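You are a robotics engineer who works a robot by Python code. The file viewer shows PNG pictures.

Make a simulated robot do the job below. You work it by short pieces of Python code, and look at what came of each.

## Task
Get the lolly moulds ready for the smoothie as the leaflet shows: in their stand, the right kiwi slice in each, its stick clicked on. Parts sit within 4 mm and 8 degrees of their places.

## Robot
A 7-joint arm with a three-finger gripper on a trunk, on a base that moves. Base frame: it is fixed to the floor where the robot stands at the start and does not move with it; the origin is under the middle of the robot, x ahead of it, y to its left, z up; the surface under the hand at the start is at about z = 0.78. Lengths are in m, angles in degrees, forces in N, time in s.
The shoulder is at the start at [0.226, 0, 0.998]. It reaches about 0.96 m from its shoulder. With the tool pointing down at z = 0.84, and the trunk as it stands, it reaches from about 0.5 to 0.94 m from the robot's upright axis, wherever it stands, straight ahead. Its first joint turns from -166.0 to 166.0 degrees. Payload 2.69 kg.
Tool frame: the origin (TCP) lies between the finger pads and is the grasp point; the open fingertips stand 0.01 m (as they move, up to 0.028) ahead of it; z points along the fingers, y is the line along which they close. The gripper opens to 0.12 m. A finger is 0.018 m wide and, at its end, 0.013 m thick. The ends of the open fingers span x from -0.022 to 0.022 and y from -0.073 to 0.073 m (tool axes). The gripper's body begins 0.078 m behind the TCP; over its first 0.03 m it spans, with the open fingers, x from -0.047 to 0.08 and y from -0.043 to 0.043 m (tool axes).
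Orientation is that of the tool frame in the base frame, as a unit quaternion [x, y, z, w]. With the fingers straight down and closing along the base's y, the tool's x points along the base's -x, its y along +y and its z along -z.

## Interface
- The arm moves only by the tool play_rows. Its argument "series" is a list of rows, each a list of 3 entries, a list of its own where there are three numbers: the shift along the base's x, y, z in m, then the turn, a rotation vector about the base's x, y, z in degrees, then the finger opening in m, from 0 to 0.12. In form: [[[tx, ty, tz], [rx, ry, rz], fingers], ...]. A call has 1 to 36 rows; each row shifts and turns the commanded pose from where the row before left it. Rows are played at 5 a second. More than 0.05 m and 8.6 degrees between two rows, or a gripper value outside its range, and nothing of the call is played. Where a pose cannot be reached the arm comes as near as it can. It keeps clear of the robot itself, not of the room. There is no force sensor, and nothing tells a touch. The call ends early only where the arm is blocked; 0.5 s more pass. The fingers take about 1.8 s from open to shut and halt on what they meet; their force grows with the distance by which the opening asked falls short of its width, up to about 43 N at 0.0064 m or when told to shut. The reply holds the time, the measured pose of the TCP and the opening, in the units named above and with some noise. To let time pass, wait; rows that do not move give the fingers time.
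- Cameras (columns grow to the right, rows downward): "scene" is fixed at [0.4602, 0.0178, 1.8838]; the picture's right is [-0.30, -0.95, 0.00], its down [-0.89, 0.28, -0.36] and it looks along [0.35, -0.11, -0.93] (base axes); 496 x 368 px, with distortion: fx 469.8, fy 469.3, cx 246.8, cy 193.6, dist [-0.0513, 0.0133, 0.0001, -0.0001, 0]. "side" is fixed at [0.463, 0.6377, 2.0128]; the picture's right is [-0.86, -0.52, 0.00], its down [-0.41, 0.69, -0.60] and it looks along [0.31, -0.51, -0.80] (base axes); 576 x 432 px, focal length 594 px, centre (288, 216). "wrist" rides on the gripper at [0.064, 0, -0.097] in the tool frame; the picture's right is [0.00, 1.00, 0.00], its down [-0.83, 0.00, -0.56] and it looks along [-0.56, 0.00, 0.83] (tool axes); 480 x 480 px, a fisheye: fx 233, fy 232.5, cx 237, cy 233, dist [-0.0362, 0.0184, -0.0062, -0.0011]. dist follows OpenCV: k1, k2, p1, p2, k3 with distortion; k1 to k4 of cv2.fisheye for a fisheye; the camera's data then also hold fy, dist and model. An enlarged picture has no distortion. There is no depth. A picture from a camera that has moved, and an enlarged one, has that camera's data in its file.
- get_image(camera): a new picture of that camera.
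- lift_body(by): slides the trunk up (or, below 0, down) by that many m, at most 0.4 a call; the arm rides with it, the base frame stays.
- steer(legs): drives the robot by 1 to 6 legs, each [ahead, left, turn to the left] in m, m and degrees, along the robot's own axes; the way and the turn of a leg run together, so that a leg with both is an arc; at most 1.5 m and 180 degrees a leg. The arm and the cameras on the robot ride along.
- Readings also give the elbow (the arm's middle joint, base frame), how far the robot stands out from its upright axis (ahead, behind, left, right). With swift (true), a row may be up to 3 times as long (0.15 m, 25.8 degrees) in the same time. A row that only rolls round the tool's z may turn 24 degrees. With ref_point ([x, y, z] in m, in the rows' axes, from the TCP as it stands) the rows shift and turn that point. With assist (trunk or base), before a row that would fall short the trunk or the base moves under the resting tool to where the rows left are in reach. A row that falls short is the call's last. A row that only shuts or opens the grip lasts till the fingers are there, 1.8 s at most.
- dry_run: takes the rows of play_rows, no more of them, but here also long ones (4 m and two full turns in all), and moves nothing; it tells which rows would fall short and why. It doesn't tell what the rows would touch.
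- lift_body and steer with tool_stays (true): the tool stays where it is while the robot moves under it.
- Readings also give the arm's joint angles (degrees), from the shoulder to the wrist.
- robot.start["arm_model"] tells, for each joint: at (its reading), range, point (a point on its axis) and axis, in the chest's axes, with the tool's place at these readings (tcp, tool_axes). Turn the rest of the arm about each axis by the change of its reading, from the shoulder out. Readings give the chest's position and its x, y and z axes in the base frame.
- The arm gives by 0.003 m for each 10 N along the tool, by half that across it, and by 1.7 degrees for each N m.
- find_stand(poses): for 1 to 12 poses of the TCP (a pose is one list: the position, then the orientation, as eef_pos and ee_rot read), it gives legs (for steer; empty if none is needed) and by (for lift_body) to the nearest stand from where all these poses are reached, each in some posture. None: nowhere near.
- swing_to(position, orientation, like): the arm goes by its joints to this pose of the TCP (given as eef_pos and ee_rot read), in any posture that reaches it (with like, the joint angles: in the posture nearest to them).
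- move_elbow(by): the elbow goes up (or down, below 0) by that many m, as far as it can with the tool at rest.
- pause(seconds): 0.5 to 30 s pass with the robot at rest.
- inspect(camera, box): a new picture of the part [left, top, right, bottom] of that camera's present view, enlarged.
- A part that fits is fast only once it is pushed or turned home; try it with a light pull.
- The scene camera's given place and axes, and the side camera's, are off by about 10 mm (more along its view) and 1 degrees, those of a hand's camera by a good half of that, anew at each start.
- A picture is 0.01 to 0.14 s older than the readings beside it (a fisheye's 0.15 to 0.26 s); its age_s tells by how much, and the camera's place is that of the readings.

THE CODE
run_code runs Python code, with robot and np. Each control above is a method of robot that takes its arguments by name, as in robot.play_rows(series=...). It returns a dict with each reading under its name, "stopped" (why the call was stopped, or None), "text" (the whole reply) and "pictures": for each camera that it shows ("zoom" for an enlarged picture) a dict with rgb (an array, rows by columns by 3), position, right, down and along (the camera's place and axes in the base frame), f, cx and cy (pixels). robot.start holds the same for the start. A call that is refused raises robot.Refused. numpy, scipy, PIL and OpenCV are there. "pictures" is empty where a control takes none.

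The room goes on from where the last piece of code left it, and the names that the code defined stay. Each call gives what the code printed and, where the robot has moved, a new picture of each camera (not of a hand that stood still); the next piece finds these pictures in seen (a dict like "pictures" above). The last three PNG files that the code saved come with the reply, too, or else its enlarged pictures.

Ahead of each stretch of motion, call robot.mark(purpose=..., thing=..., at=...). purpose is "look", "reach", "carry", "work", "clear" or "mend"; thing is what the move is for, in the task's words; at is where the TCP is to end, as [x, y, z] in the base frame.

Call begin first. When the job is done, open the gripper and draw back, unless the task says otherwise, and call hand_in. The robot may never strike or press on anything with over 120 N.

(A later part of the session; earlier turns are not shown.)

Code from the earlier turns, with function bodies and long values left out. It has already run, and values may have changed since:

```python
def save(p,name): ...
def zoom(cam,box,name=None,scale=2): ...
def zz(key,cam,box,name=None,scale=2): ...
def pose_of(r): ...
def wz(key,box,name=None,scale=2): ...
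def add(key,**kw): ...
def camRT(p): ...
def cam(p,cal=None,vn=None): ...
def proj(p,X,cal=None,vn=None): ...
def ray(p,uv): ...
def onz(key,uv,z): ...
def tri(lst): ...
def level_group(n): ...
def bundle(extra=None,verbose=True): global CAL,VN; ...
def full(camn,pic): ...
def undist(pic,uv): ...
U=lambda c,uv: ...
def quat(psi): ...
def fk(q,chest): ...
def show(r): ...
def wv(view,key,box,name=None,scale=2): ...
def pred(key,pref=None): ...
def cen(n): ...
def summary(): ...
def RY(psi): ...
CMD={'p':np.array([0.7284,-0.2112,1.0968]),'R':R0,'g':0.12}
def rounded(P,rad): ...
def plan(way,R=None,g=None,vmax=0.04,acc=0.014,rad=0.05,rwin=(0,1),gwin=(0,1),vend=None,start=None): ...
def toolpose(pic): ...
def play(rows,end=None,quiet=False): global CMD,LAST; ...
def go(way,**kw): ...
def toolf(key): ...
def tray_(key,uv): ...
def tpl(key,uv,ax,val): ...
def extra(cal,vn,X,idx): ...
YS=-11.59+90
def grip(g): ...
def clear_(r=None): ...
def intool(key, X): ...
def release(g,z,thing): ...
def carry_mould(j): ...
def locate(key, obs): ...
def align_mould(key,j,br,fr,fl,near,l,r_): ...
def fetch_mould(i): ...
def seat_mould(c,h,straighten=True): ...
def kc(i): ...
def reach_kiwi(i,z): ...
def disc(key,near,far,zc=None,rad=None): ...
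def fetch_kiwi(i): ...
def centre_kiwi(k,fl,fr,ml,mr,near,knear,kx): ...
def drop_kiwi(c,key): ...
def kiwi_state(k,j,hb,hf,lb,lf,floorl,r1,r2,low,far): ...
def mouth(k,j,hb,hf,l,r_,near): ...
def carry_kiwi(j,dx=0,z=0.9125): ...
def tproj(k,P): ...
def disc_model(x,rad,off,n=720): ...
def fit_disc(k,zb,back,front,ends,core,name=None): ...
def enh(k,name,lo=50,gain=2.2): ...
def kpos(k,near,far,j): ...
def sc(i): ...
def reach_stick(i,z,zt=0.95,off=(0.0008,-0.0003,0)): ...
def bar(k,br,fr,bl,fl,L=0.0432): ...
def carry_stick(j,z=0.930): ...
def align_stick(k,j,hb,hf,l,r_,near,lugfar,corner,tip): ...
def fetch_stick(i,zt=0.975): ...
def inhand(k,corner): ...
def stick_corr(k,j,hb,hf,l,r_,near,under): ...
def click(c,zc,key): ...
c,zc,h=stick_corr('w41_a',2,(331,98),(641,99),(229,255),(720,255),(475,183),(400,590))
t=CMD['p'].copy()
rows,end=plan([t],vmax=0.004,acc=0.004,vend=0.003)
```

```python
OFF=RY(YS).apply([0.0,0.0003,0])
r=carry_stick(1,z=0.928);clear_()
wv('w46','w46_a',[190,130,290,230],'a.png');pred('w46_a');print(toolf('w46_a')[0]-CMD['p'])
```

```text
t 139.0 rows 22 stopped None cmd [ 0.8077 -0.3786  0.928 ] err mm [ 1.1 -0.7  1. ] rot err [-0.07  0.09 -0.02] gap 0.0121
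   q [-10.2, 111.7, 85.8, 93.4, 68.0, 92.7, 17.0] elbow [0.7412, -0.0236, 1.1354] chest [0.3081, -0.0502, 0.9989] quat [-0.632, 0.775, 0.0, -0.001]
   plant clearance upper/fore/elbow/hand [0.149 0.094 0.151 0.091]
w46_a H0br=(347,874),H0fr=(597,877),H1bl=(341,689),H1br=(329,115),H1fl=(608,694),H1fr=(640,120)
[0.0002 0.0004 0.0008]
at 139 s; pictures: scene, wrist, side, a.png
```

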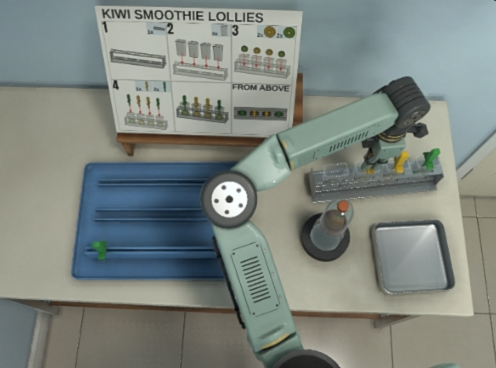

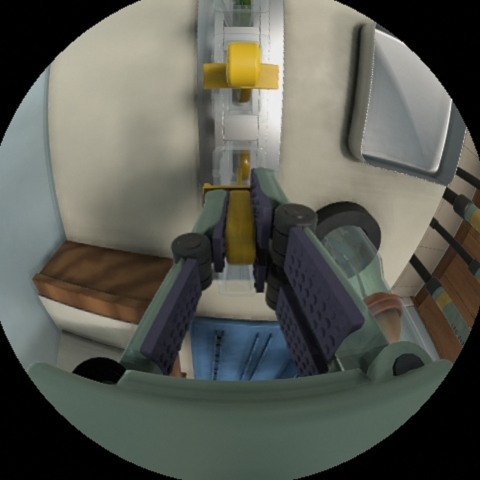

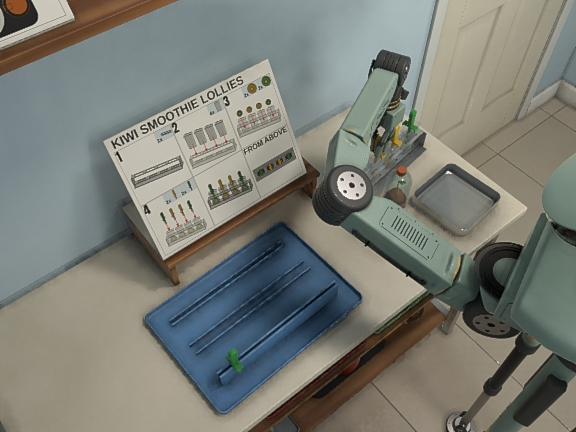

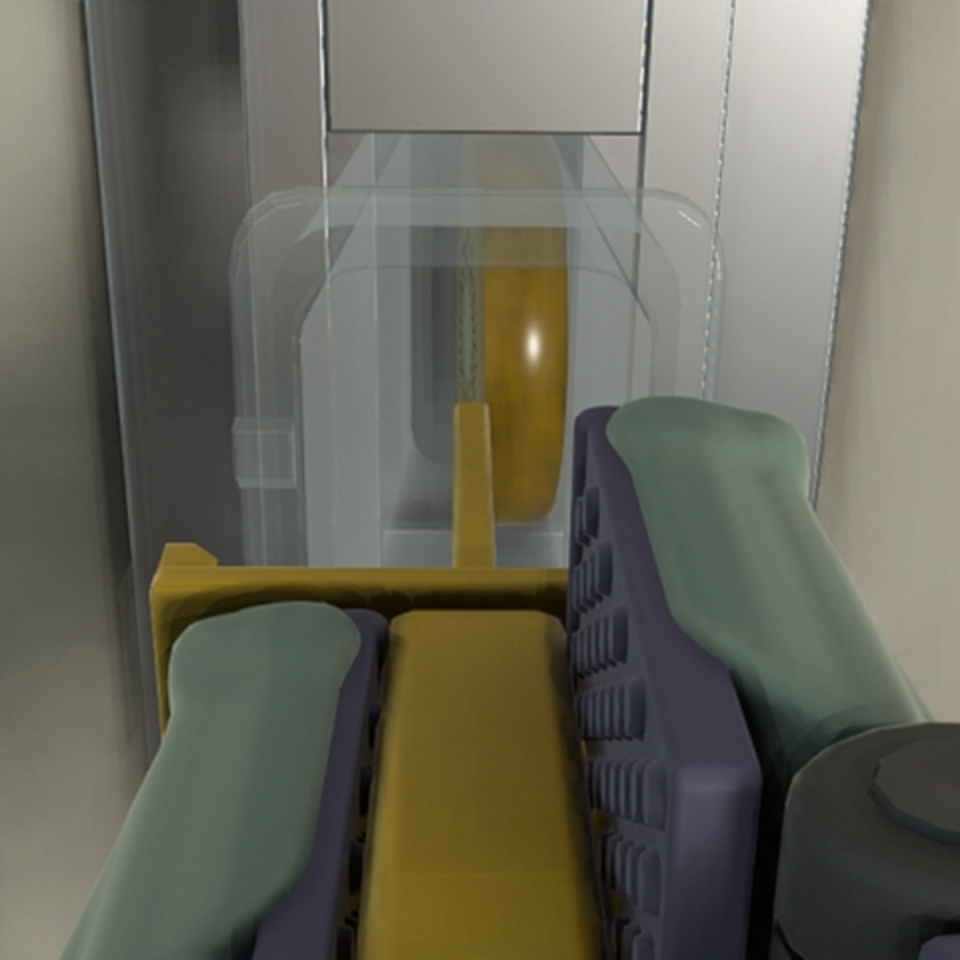

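```python
def click(c,key,shift=(0,0,0)):
    t=CMD['p']+CMD['R'].apply(c);a=t.copy();a[2]=0.922;t[2]=0.908
    robot.mark(purpose='work',thing='stick',at=[float(t[0]),float(t[1]),0.916])
    rows,end=plan([a,t],vmax=0.0045,acc=0.004,vend=0.002,rad=0.002);play(rows)
    wv(key,key+'_a',[190,130,290,230],'a.png')
    a=t.copy();a[2]=0.917;t=t+CMD['R'].apply(shift);t[2]=0.9215
    rows,end=plan([a,t],vmax=0.005,acc=0.004,vend=0.002,rad=0.002);play(rows)
    wv(key+'p',key+'_b',[190,130,290,230],'b.png')
c,zc,h=stick_corr('w46_a',1,(328,132),(643,134),(229,265),(725,265),(477,195),(400,568))
click(c,'w47',shift=(-0.0014,0,0))
```

```text
hole [-0.7866  0.8762 89.7187] rim z 52.0 x -0.55 y -0.07
bar x -0.23 corr [-0.325   0.0794  0.    ] contact z 0.9147
t 140.3 rows 6 stopped None cmd [ 0.8077 -0.3782  0.908 ] err mm [ 0.6 -1.   8.9] rot err [-0.02 -0.16  0.14] gap 0.0121
   q [-10.4, 110.8, 86.6, 94.5, 69.1, 91.4, 16.6] elbow [0.7444, -0.0229, 1.1279] chest [0.3072, -0.0484, 0.9984] quat [-0.633, 0.774, -0.001, 0.001]
t 141.4 rows 4 stopped None cmd [ 0.808  -0.3769  0.9215] err mm [ 1.1  1.  -0.6] rot err [0.02 0.16 0.14] gap 0.0121
   q [-10.7, 111.2, 86.1, 94.2, 68.5, 92.1, 16.9] elbow [0.7422, -0.0215, 1.13] chest [0.3074, -0.0507, 0.9979] quat [-0.633, 0.774, 0.001, -0.001]
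at 141 s; pictures: scene, wrist, side, a.png, b.png
```

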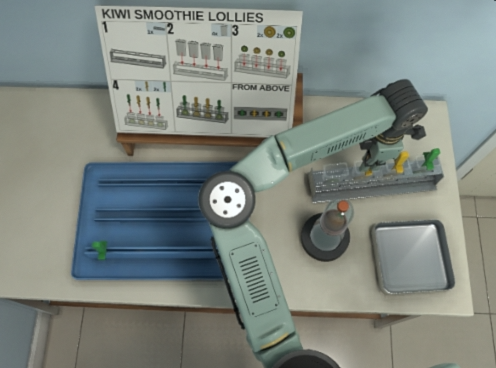

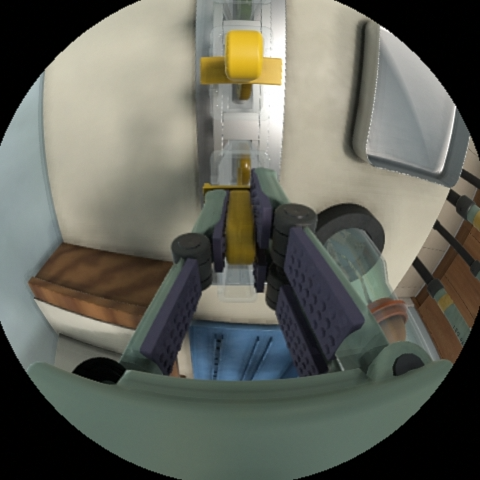

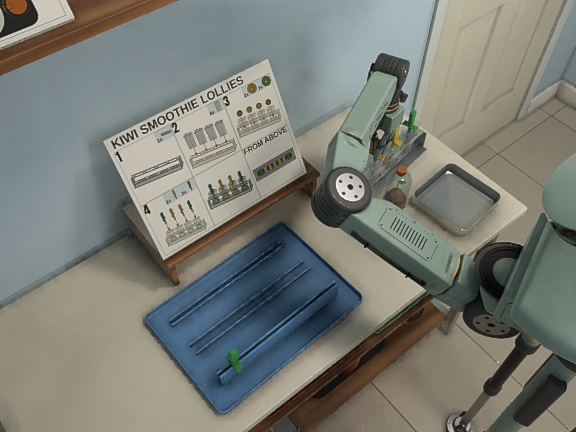

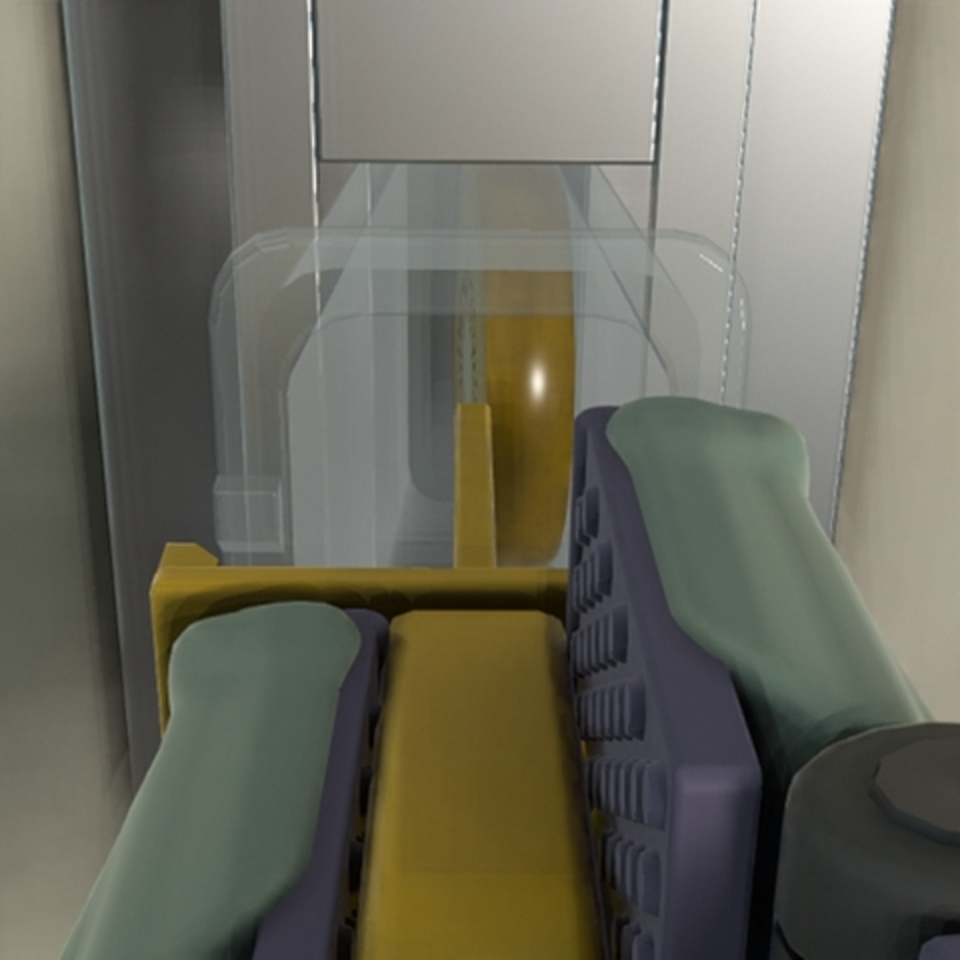

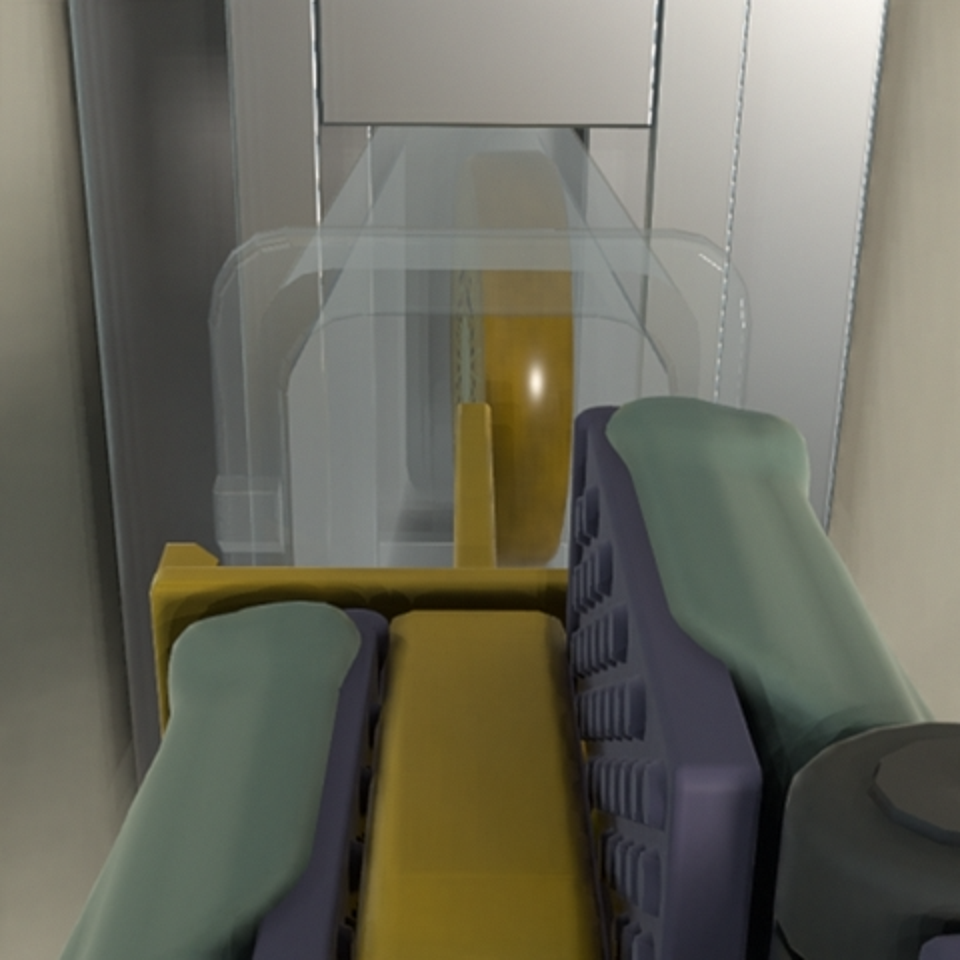

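```python
k='w47_b'
m_,h=mouth(k,1,(321,124),(651,126),(208,315),(749,315),(478,236))
c,rr=disc(k,(507,152),(526,567),rad=0.01995);print('kiwi',c*1000,'rel hole',(c-h)*1000,'rel mouth',(c-m_)*1000)
c,rr=disc(k,(507,152),(526,567),zc=m_[2]+0.0745);print('kiwi',c*1000,rr,'rel hole',(c-h)*1000,'rel mouth',(c-m_)*1000)
print('floor edge',tpl(k,(406,400),2,m_[2]+0.0935)*1000,'core',tpl(k,(467,350),2,m_[2]+0.0745)*1000)
print('lower hole far',tpl(k,(381,543),2,h[2]+0.04)*1000)
```

```text
hole [ 1.251   0.8248 81.784 ] rim z 38.4 x -0.12 y -0.12
kiwi [ -0.5288   4.8546 113.5282] rel hole [-1.7798  4.0298 31.7443] rel mouth [-0.4107  4.9727 75.1598]
kiwi [ -0.3385   4.8327 112.8685] 0.019885724574345655 rel hole [-1.5895  4.0079 31.0845] rel mouth [-0.2204  4.9508 74.5   ]
floor edge [ -9.6871  -6.7502 131.8685] core [  1.1791  -0.188  112.8685]
lower hole far [-22.4563  -9.4133 121.784 ]
at 141 s; pictures: none, as the robot has not moved
```

```python
wv('w47p','w47_c',[218,143,264,193]);enh('w47_c','a.png',40,1.9)
def farx(k,far,zc):
    t,dv=tray_(k,far);nrm=np.array([dv[2],0,-dv[0]]);nrm/=np.linalg.norm(nrm)
    return t[0]+(0.0199-nrm[2]*(zc-t[2]))/nrm[0]
print('w46',farx('w46_a',(522,523),0.052+0.0745)*1000,-0.55,'w47',farx('w47_b',(526,567),0.0384+0.0745)*1000,-0.12,'w26',farx('w26_b',(445,728),0.0958-0.0385+0.0745)*1000,-1.4)
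print('third: w41',farx('w41_a',(515,495),0.0538+0.0745)*1000,-0.16,'fourth w35',farx('w35_a',(520,512),0.0527+0.0745)*1000,-0.18)
```

```text
w46 -0.6238069213240771 -0.55 w47 -0.29906222044490116 -0.12 w26 0.44496454956126363 -1.4
third: w41 1.8700723729933102 -0.16 fourth w35 0.3579677139311718 -0.18
at 141 s; pictures: a.png
```

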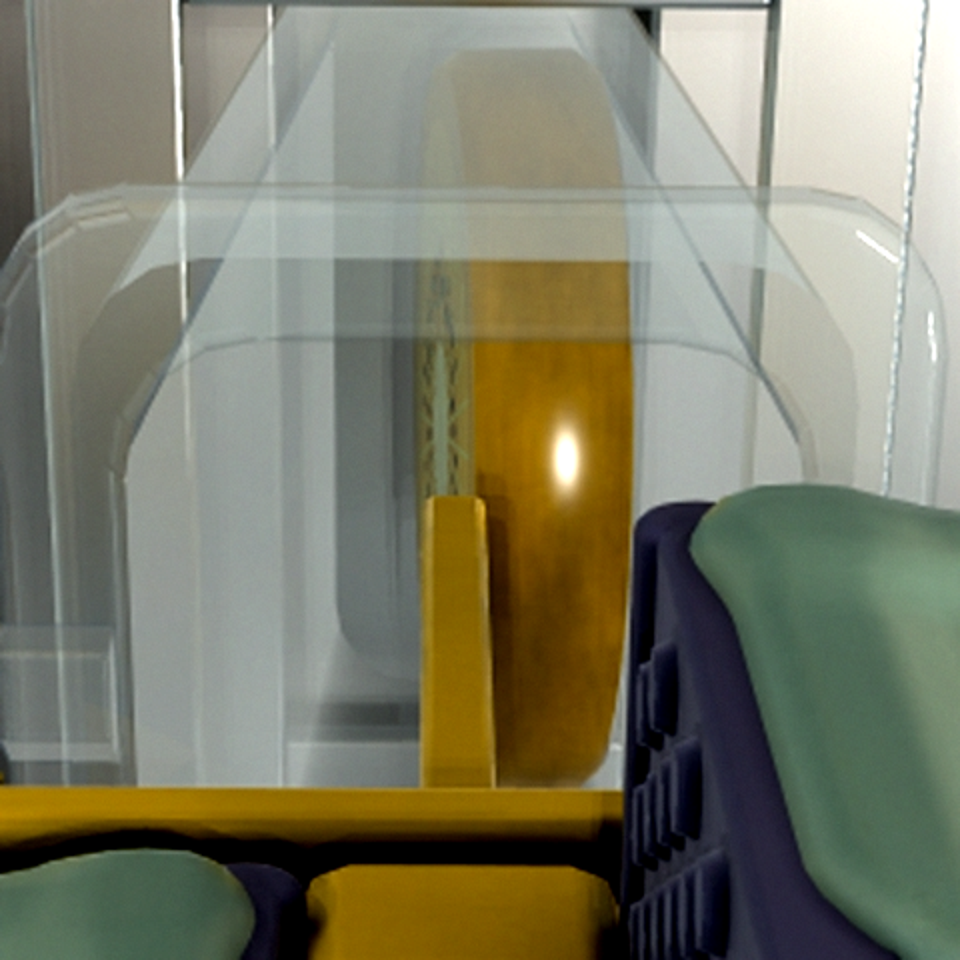

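```python
k='w47_c';zb=m_[2]+0.0945
x=fit_disc(k,zb,[(461,100),(469,270),(472,400),(473,480),(424,120),(416,280),(417,400),(420,480)],[(606,110),(628,270),(634,400),(632,560),(618,700)],[(512,49),(540,789)],(441,420),'a.png')
print('floor edge',tpl(k,(335,400),2,zb-0.001)*1000,tpl(k,(333,100),2,zb-0.001)*1000)
x1=fit_disc('w26_b',0.0958+0.055,[(400,330),(403,480),(402,620),(370,330),(368,450),(371,600)],[(527,330),(528,480),(521,620)],[(445,728)],(385,440))
x0=fit_disc('w23_b',0.0956+0.055,[(428,260),(433,480),(431,650),(395,300),(393,450),(397,650)],[(577,260),(580,480),(572,650)],[(485,779),(484,85)],(410,445))
```

```text
w47_c centre [ -0.1518   3.9159 111.5738] lean 4.6 yaw -0.4 rms 3.6
floor edge [ -4.035   -6.7393 131.8685] [ 13.5055  -6.7186 131.8685]
w26_b centre [  0.9817   3.6185 130.5167] lean 3.6 yaw 0.1 rms 1.1
w23_b centre [  0.1298   4.104  129.8483] lean 3.3 yaw -0.1 rms 1.3
at 141 s; pictures: a.png
```

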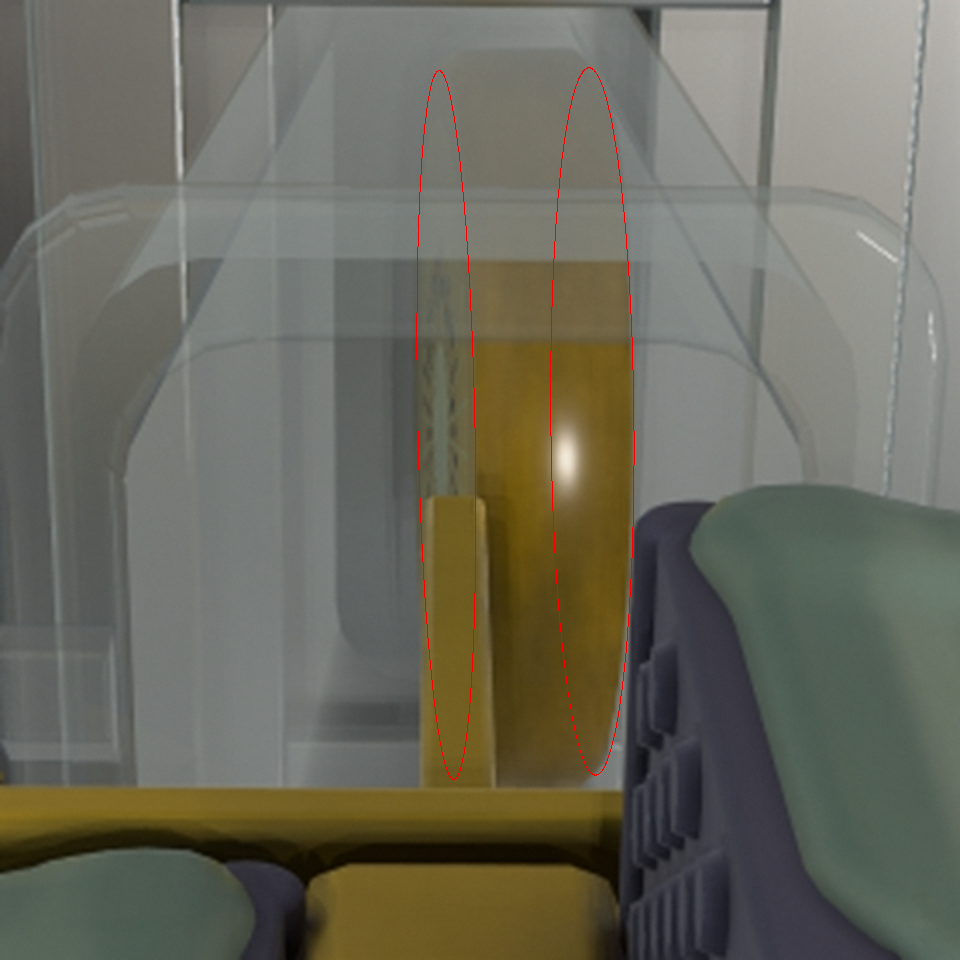

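```python
t=CMD['p']+CMD['R'].apply([0.001,-0.0005,0]);t[2]=0.9155
rows,end=plan([t],vmax=0.003,acc=0.004,vend=0.003)
r=play(rows)
r=release(0.03,0.975,'stick')
wv('w48','w48_a',[205,125,275,195],'a.png')
wv('w48','w48_b',[215,185,265,245]);enh('w48_b','c.png',40,1.9)
r=fetch_stick(0);clear_()
wv('w49','w49_a',[190,130,290,230],'b.png');print(toolf('w49_a')[0]-CMD['p'])
```

```text
t 142.2 rows 3 stopped None cmd [ 0.8083 -0.3779  0.9155] err mm [ 0.7 -0.7  0.7] rot err [0.19 0.31 0.14] gap 0.0121
   q [-10.4, 110.8, 86.6, 94.0, 68.8, 91.9, 16.9] elbow [0.7419, -0.0197, 1.1294] chest [0.3072, -0.0506, 0.9981] quat [-0.633, 0.774, 0.003, -0.001]
t 143.7 rows 4 stopped None cmd [ 0.8083 -0.3779  0.975 ] err mm [ 1.6 -0.2 -0.7] rot err [ 0.09  0.07 -0.02] gap 0.03
   q [-9.7, 114.7, 82.8, 89.5, 65.1, 96.7, 18.7] elbow [0.7352, -0.0258, 1.1497] chest [0.3074, -0.0507, 0.998] quat [-0.632, 0.775, 0.001, 0.0]
t 149.2 rows 21 stopped None cmd [0.8176 0.2647 0.87  ] err mm [ 2.4 -0.1 -0.2] rot err [-0.23  0.12  0.02] gap 0.0121
   q [-86.7, 99.3, 82.5, 96.9, 79.6, 96.2, 96.3] elbow [0.463, 0.299, 1.0589] chest [0.3078, -0.0502, 0.9984] quat [-0.59, 0.807, -0.001, -0.002]
   plant clearance upper/fore/elbow/hand [0.249 0.438 0.475 0.432]
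[ 0.0003  0.0002 -0.0001]
at 149 s; pictures: scene, wrist, side, a.png, c.png, b.png
```

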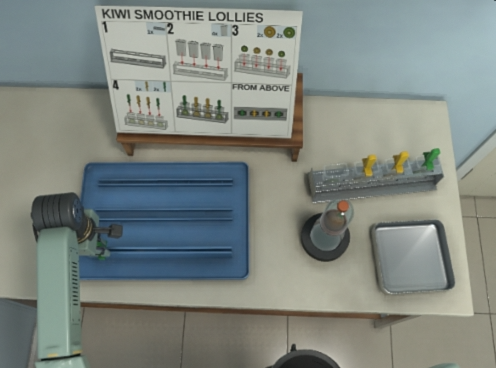

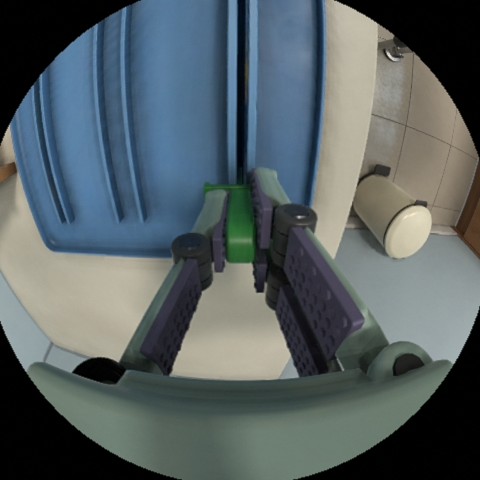

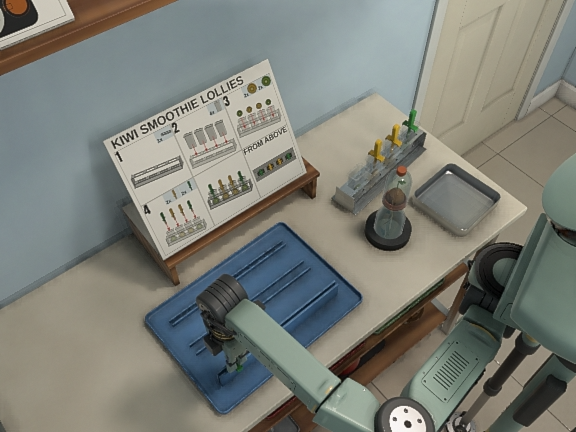

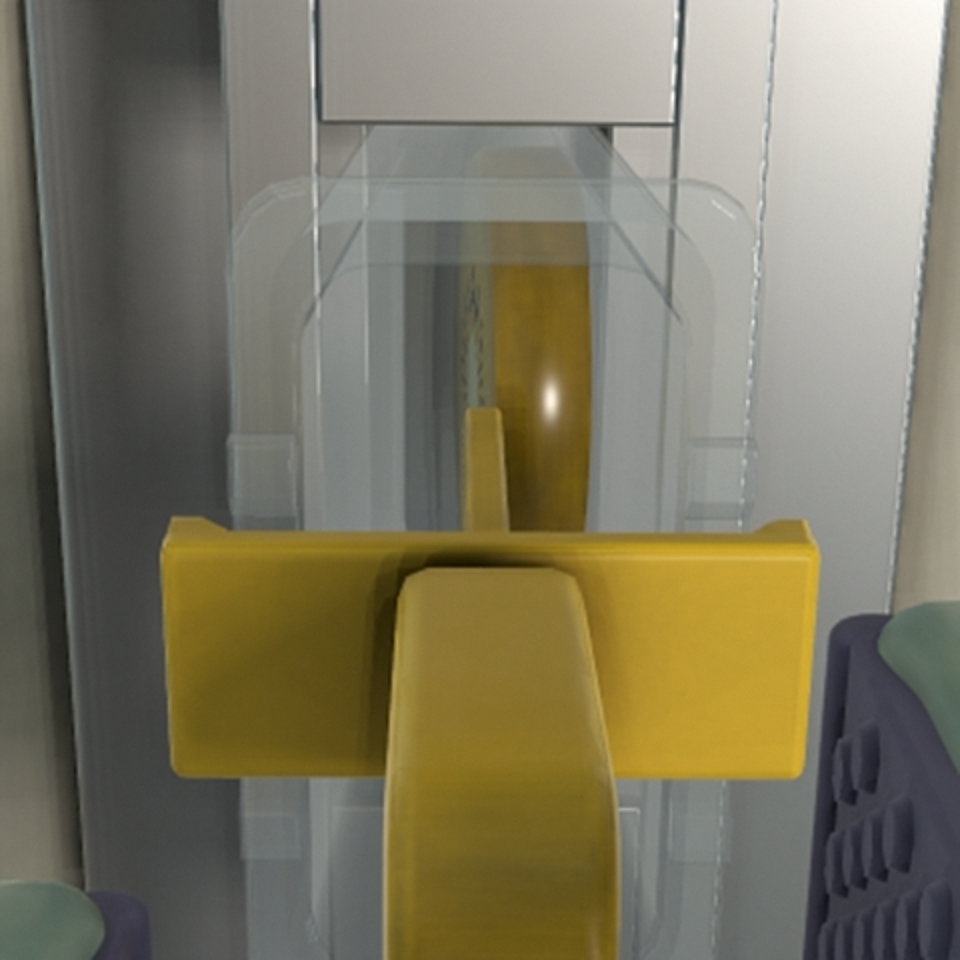

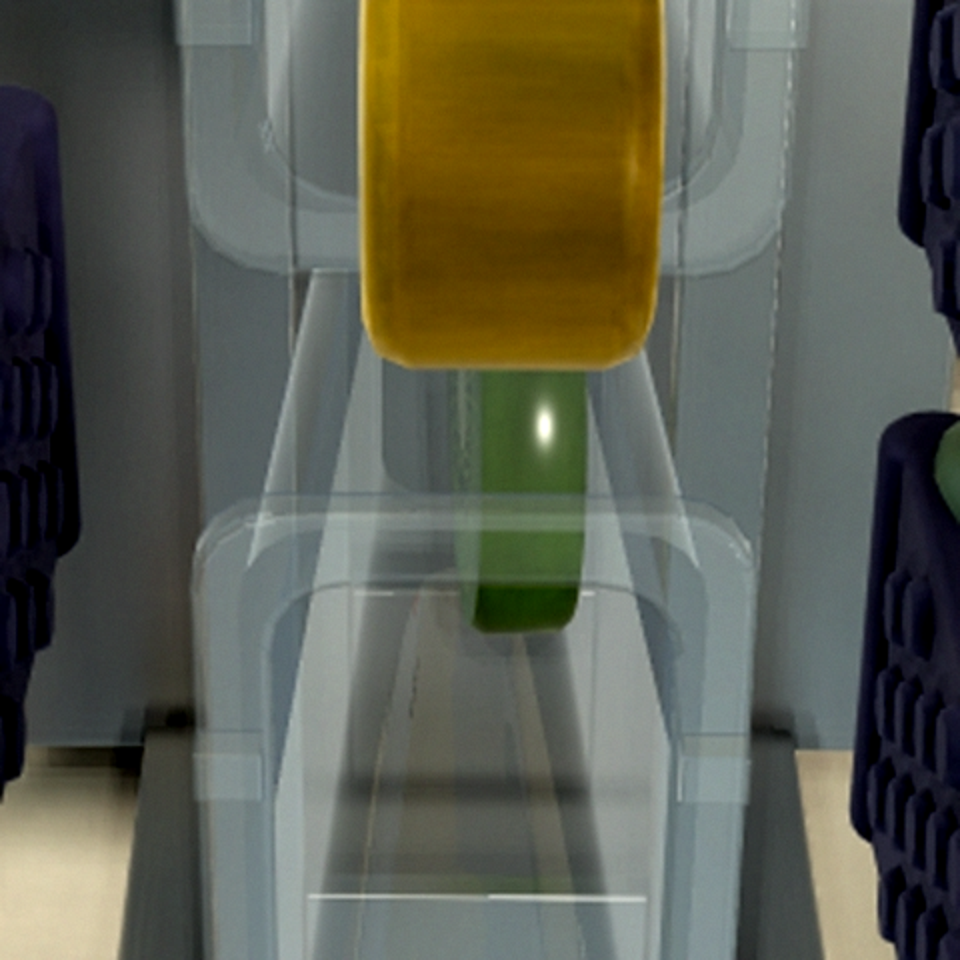

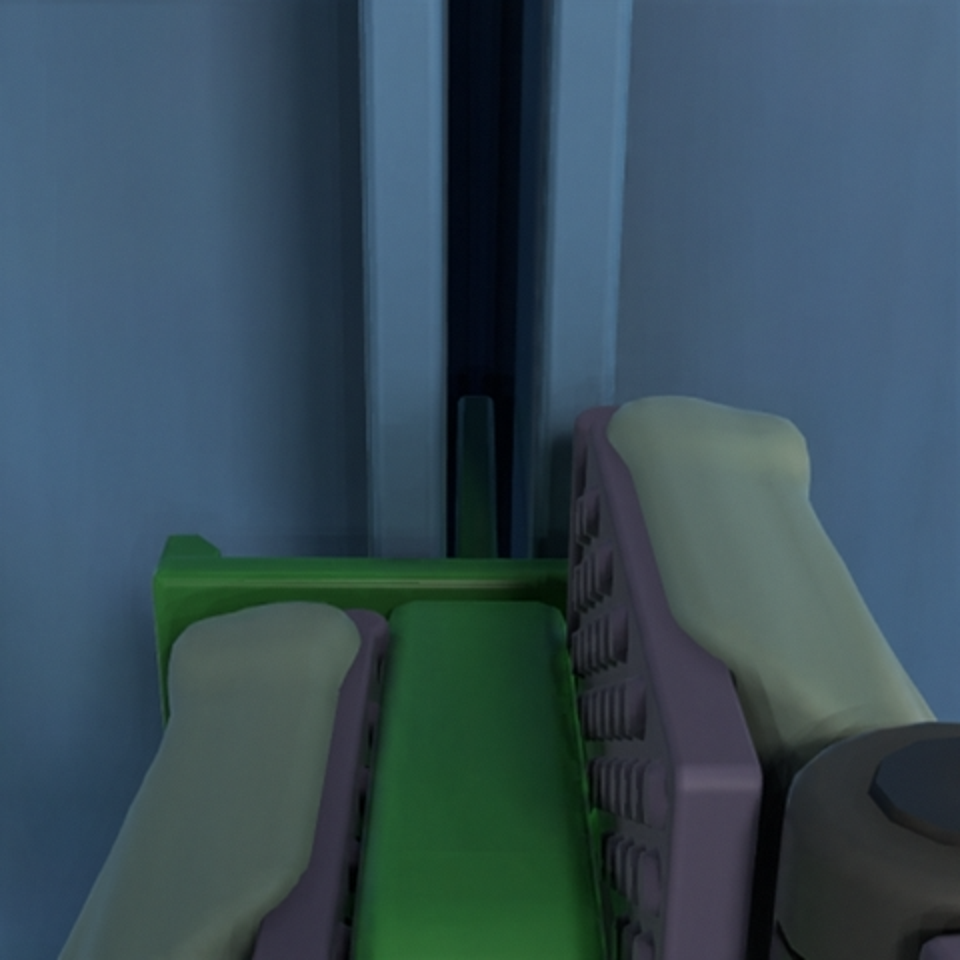

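```python
OFF=RY(YS).apply([-0.0007,0.0002,0])
r=carry_stick(0,z=0.928);clear_()
wv('w50','w50_a',[190,130,290,230],'a.png');pred('w50_a');print(toolf('w50_a')[0]-CMD['p'])
wv('w50','w50_c',[218,139,264,189]);enh('w50_c','b.png',30,1.9)
```

```text
t 154.0 rows 22 stopped None cmd [ 0.8226 -0.3045  0.928 ] err mm [1.4 1.  0.8] rot err [ 0.16 -0.02 -0.02] gap 0.0121
   q [-21.9, 110.1, 81.9, 100.1, 68.8, 94.1, 21.1] elbow [0.7324, 0.0392, 1.1256] chest [0.3078, -0.0502, 0.9982] quat [-0.632, 0.775, 0.001, 0.001]
   plant clearance upper/fore/elbow/hand [0.185 0.109 0.202 0.057]
w50_a Bbl=(152,662),Bfl=(805,663),H0bl=(354,682),H0br=(342,105),H0fl=(620,688),H0fr=(654,107),WLbi=(198,859),WLbo=(198,879),WLfi=(769,863),WLfo=(766,879)
[ 0.0011 -0.     -0.0003]
at 154 s; pictures: scene, wrist, side, a.png, b.png
```

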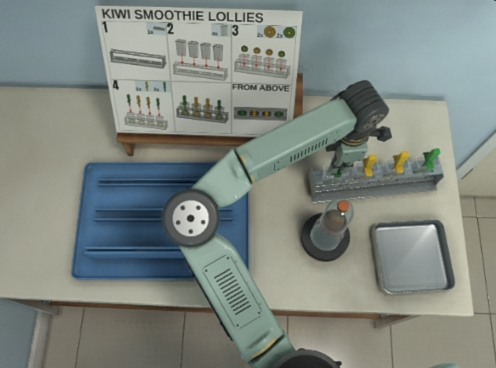

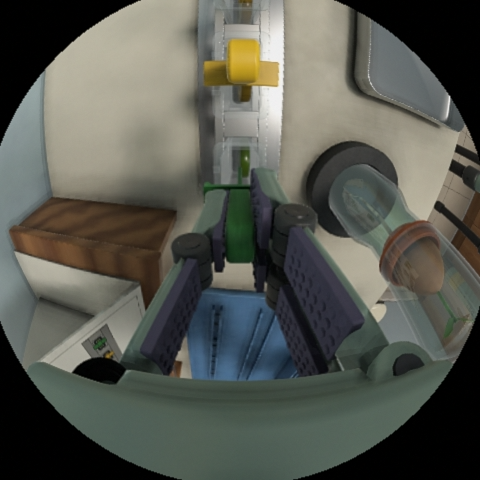

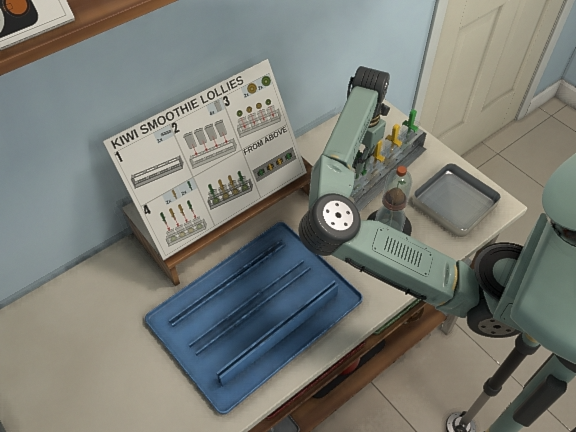

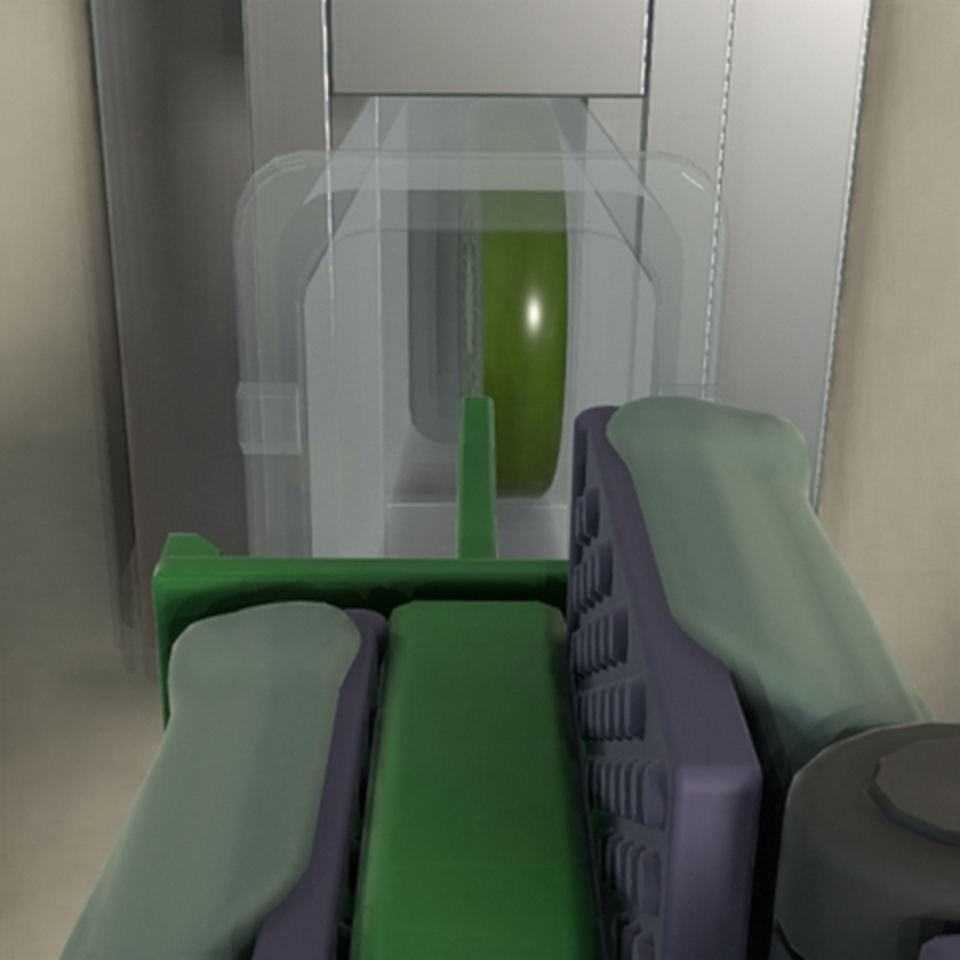

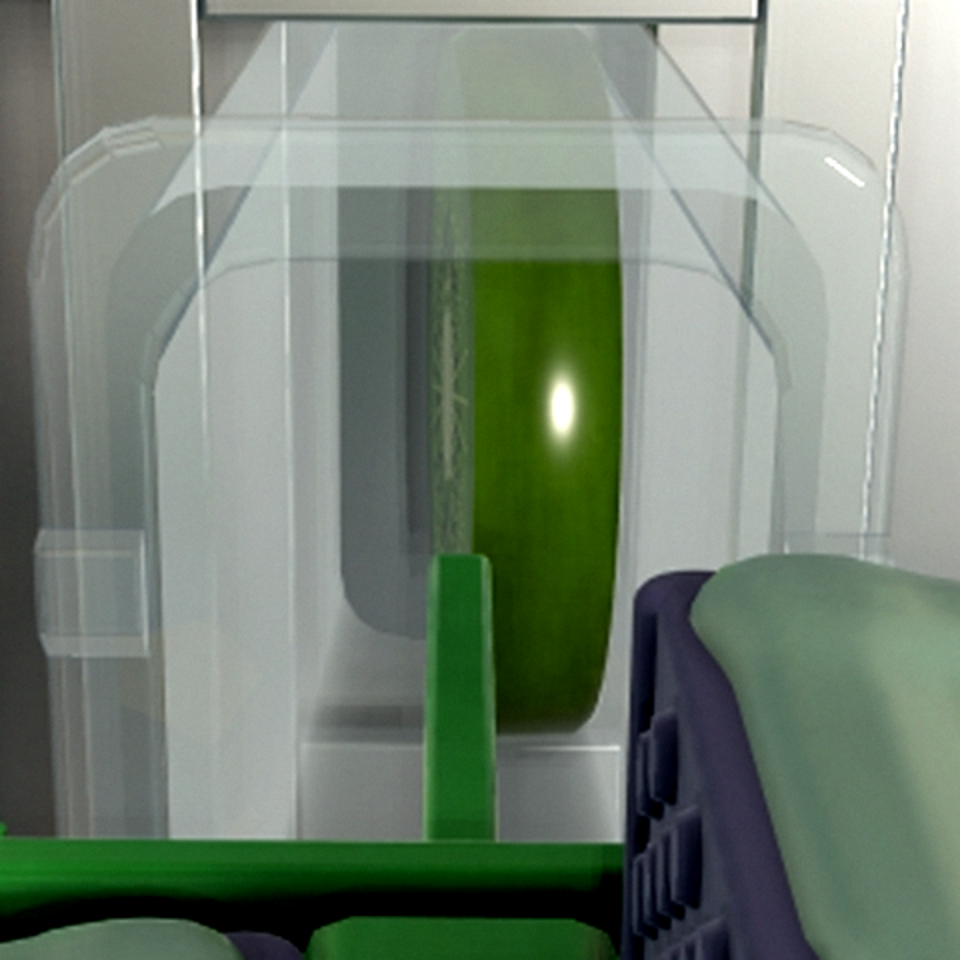

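```python
c,zc,h=stick_corr('w50_a',0,(333,95),(646,96),(233,228),(728,228),(482,158),(400,559))
k='w50_c';zb=0.0522+0.0945
x=fit_disc(k,zb,[(460,70),(470,200),(474,400),(473,520),(431,200),(429,380),(432,520)],[(604,70),(618,200),(623,400),(616,560),(605,660)],[(525,28),(532,734)],(449,395))
print('floor edge',tpl(k,(341,400),2,zb-0.001)*1000,'far',tpl(k,(420,638),2,zb-0.001)*1000)
```

```text
hole [ 1.9252  1.2433 91.0953] rim z 53.7 x 1.48 y 0.16
bar x 0.40 corr [1.0772 0.3142 0.    ] contact z 0.9130
w50_c centre [  2.2144   4.3294 126.3519] lean 3.5 yaw -0.1 rms 2.0
floor edge [ -3.4655  -6.6134 145.7   ] far [-19.1317  -1.4102 145.7   ]
at 154 s; pictures: none, as the robot has not moved
```

```python
click(c*np.array([0.8,0.5,0]),'w51')
wv('w51p','w51_c',[218,143,264,193]);enh('w51_c','c.png',30,1.9)
```

```text
t 155.3 rows 6 stopped None cmd [ 0.8223 -0.3053  0.908 ] err mm [ 2.3 -0.6  9.5] rot err [-0.11 -0.23  0.14] gap 0.0121
   q [-21.9, 109.2, 82.8, 101.1, 70.0, 92.9, 20.6] elbow [0.7335, 0.0444, 1.119] chest [0.3058, -0.0508, 0.9989] quat [-0.633, 0.774, -0.002, 0.001]
t 156.5 rows 4 stopped None cmd [ 0.8223 -0.3053  0.9215] err mm [1.1 0.9 0.8] rot err [ 0.16 -0.02 -0.02] gap 0.0121
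   q [-21.8, 109.6, 82.4, 100.6, 69.3, 93.6, 20.9] elbow [0.7357, 0.044, 1.1234] chest [0.3081, -0.051, 0.9967] quat [-0.632, 0.775, 0.001, 0.001]
at 156 s; pictures: scene, wrist, side, a.png, b.png, c.png
```

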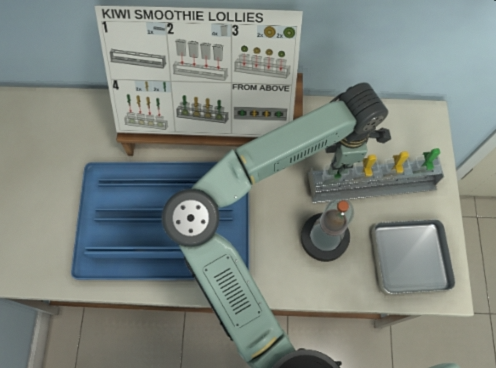

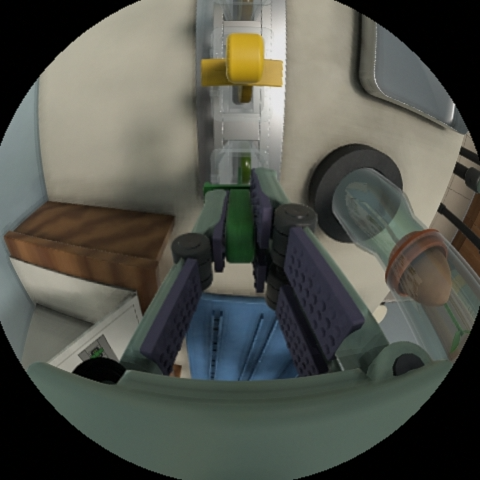

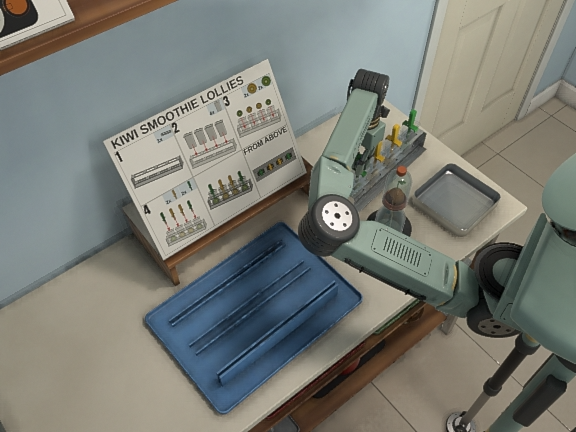

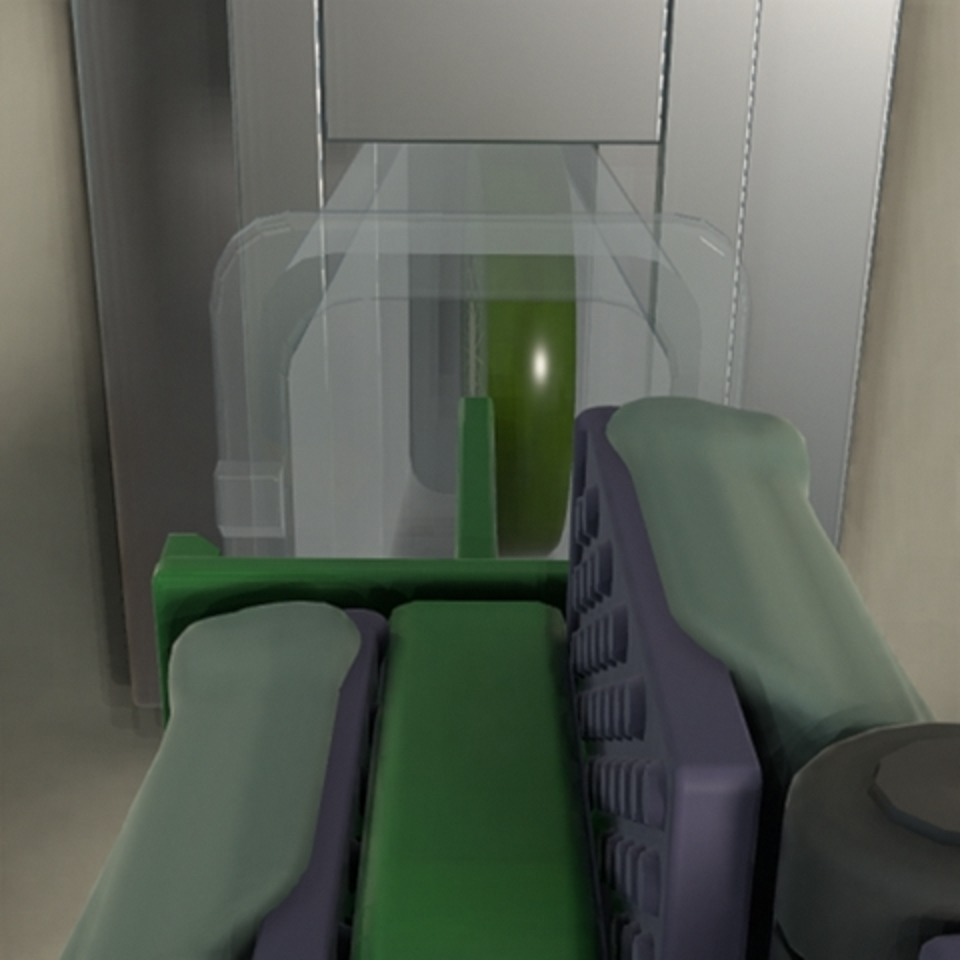

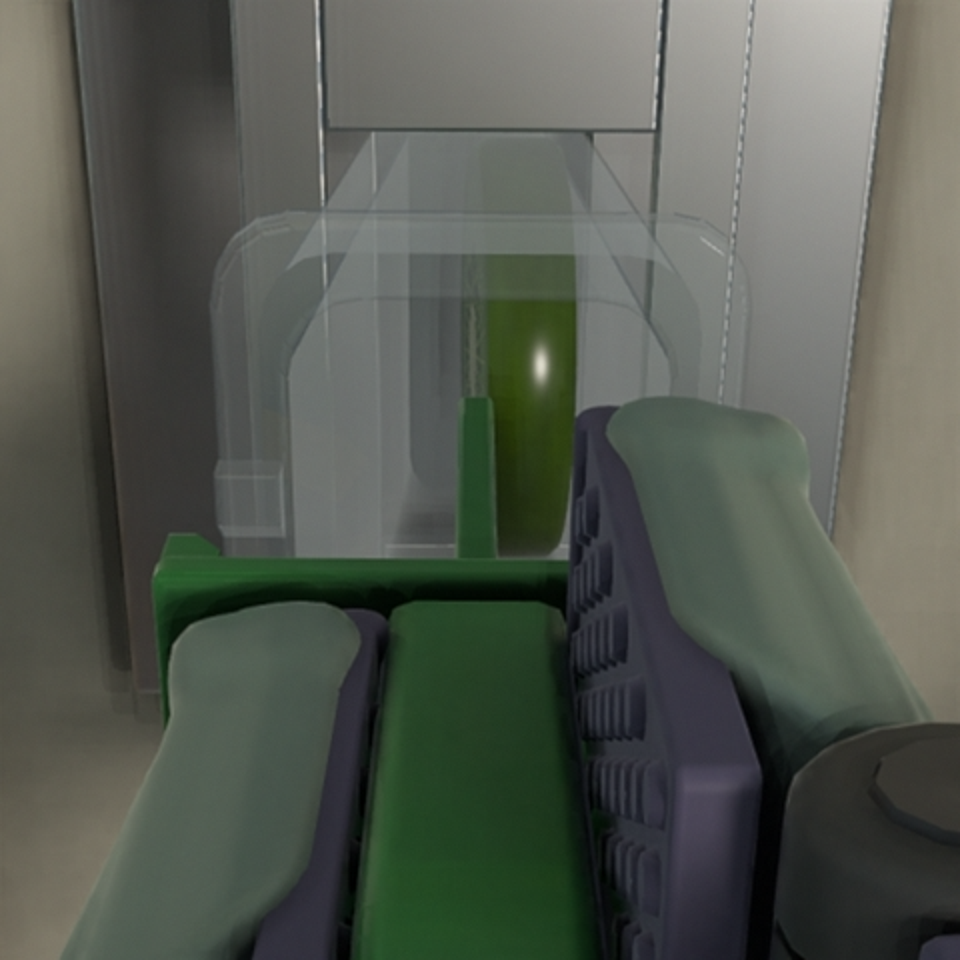

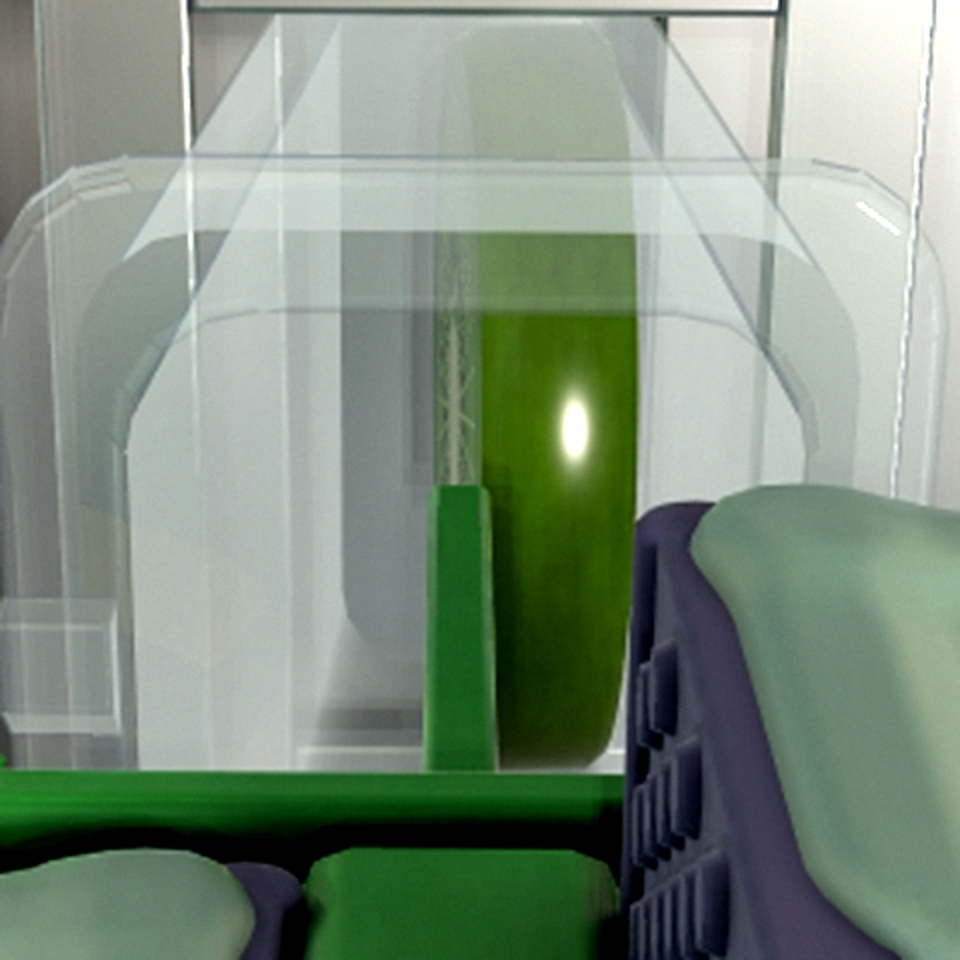

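```python
t=CMD['p']+CMD['R'].apply([0.0,-0.0003,0]);t[2]=0.9158
rows,end=plan([t],vmax=0.004,acc=0.004,vend=0.003)
r=play(rows)
r=release(0.05,1.02,'stick');clear_()
wv('w52','w52_c',[218,128,262,172]);enh('w52_c','a.png',30,1.9)
zz('fin_sc','scene',[300,135,455,215],'b.png');zz('fin_si','side',[328,100,440,220],'c.png')
```

```text
t 157.1 rows 2 stopped None cmd [ 0.8226 -0.3054  0.9158] err mm [0.3 0.4 1.2] rot err [-0.02 -0.16 -0.02] gap 0.0121
   q [-22.0, 109.3, 82.7, 101.2, 69.8, 93.0, 20.6] elbow [0.735, 0.0439, 1.1234] chest [0.308, -0.0509, 0.9968] quat [-0.632, 0.775, -0.001, 0.001]
t 159.4 rows 6 stopped None cmd [ 0.8226 -0.3054  1.02  ] err mm [ 1.4 -0.2  0.4] rot err [-0.02 -0.16 -0.02] gap 0.05
   q [-20.3, 116.3, 75.7, 91.7, 62.8, 101.9, 24.0] elbow [0.7152, 0.0302, 1.1674] chest [0.3081, -0.051, 0.9967] quat [-0.632, 0.775, -0.001, 0.001]
   plant clearance upper/fore/elbow/hand [0.189 0.165 0.208 0.102]
at 159 s; pictures: scene, wrist, side, a.png, b.png, c.png
```

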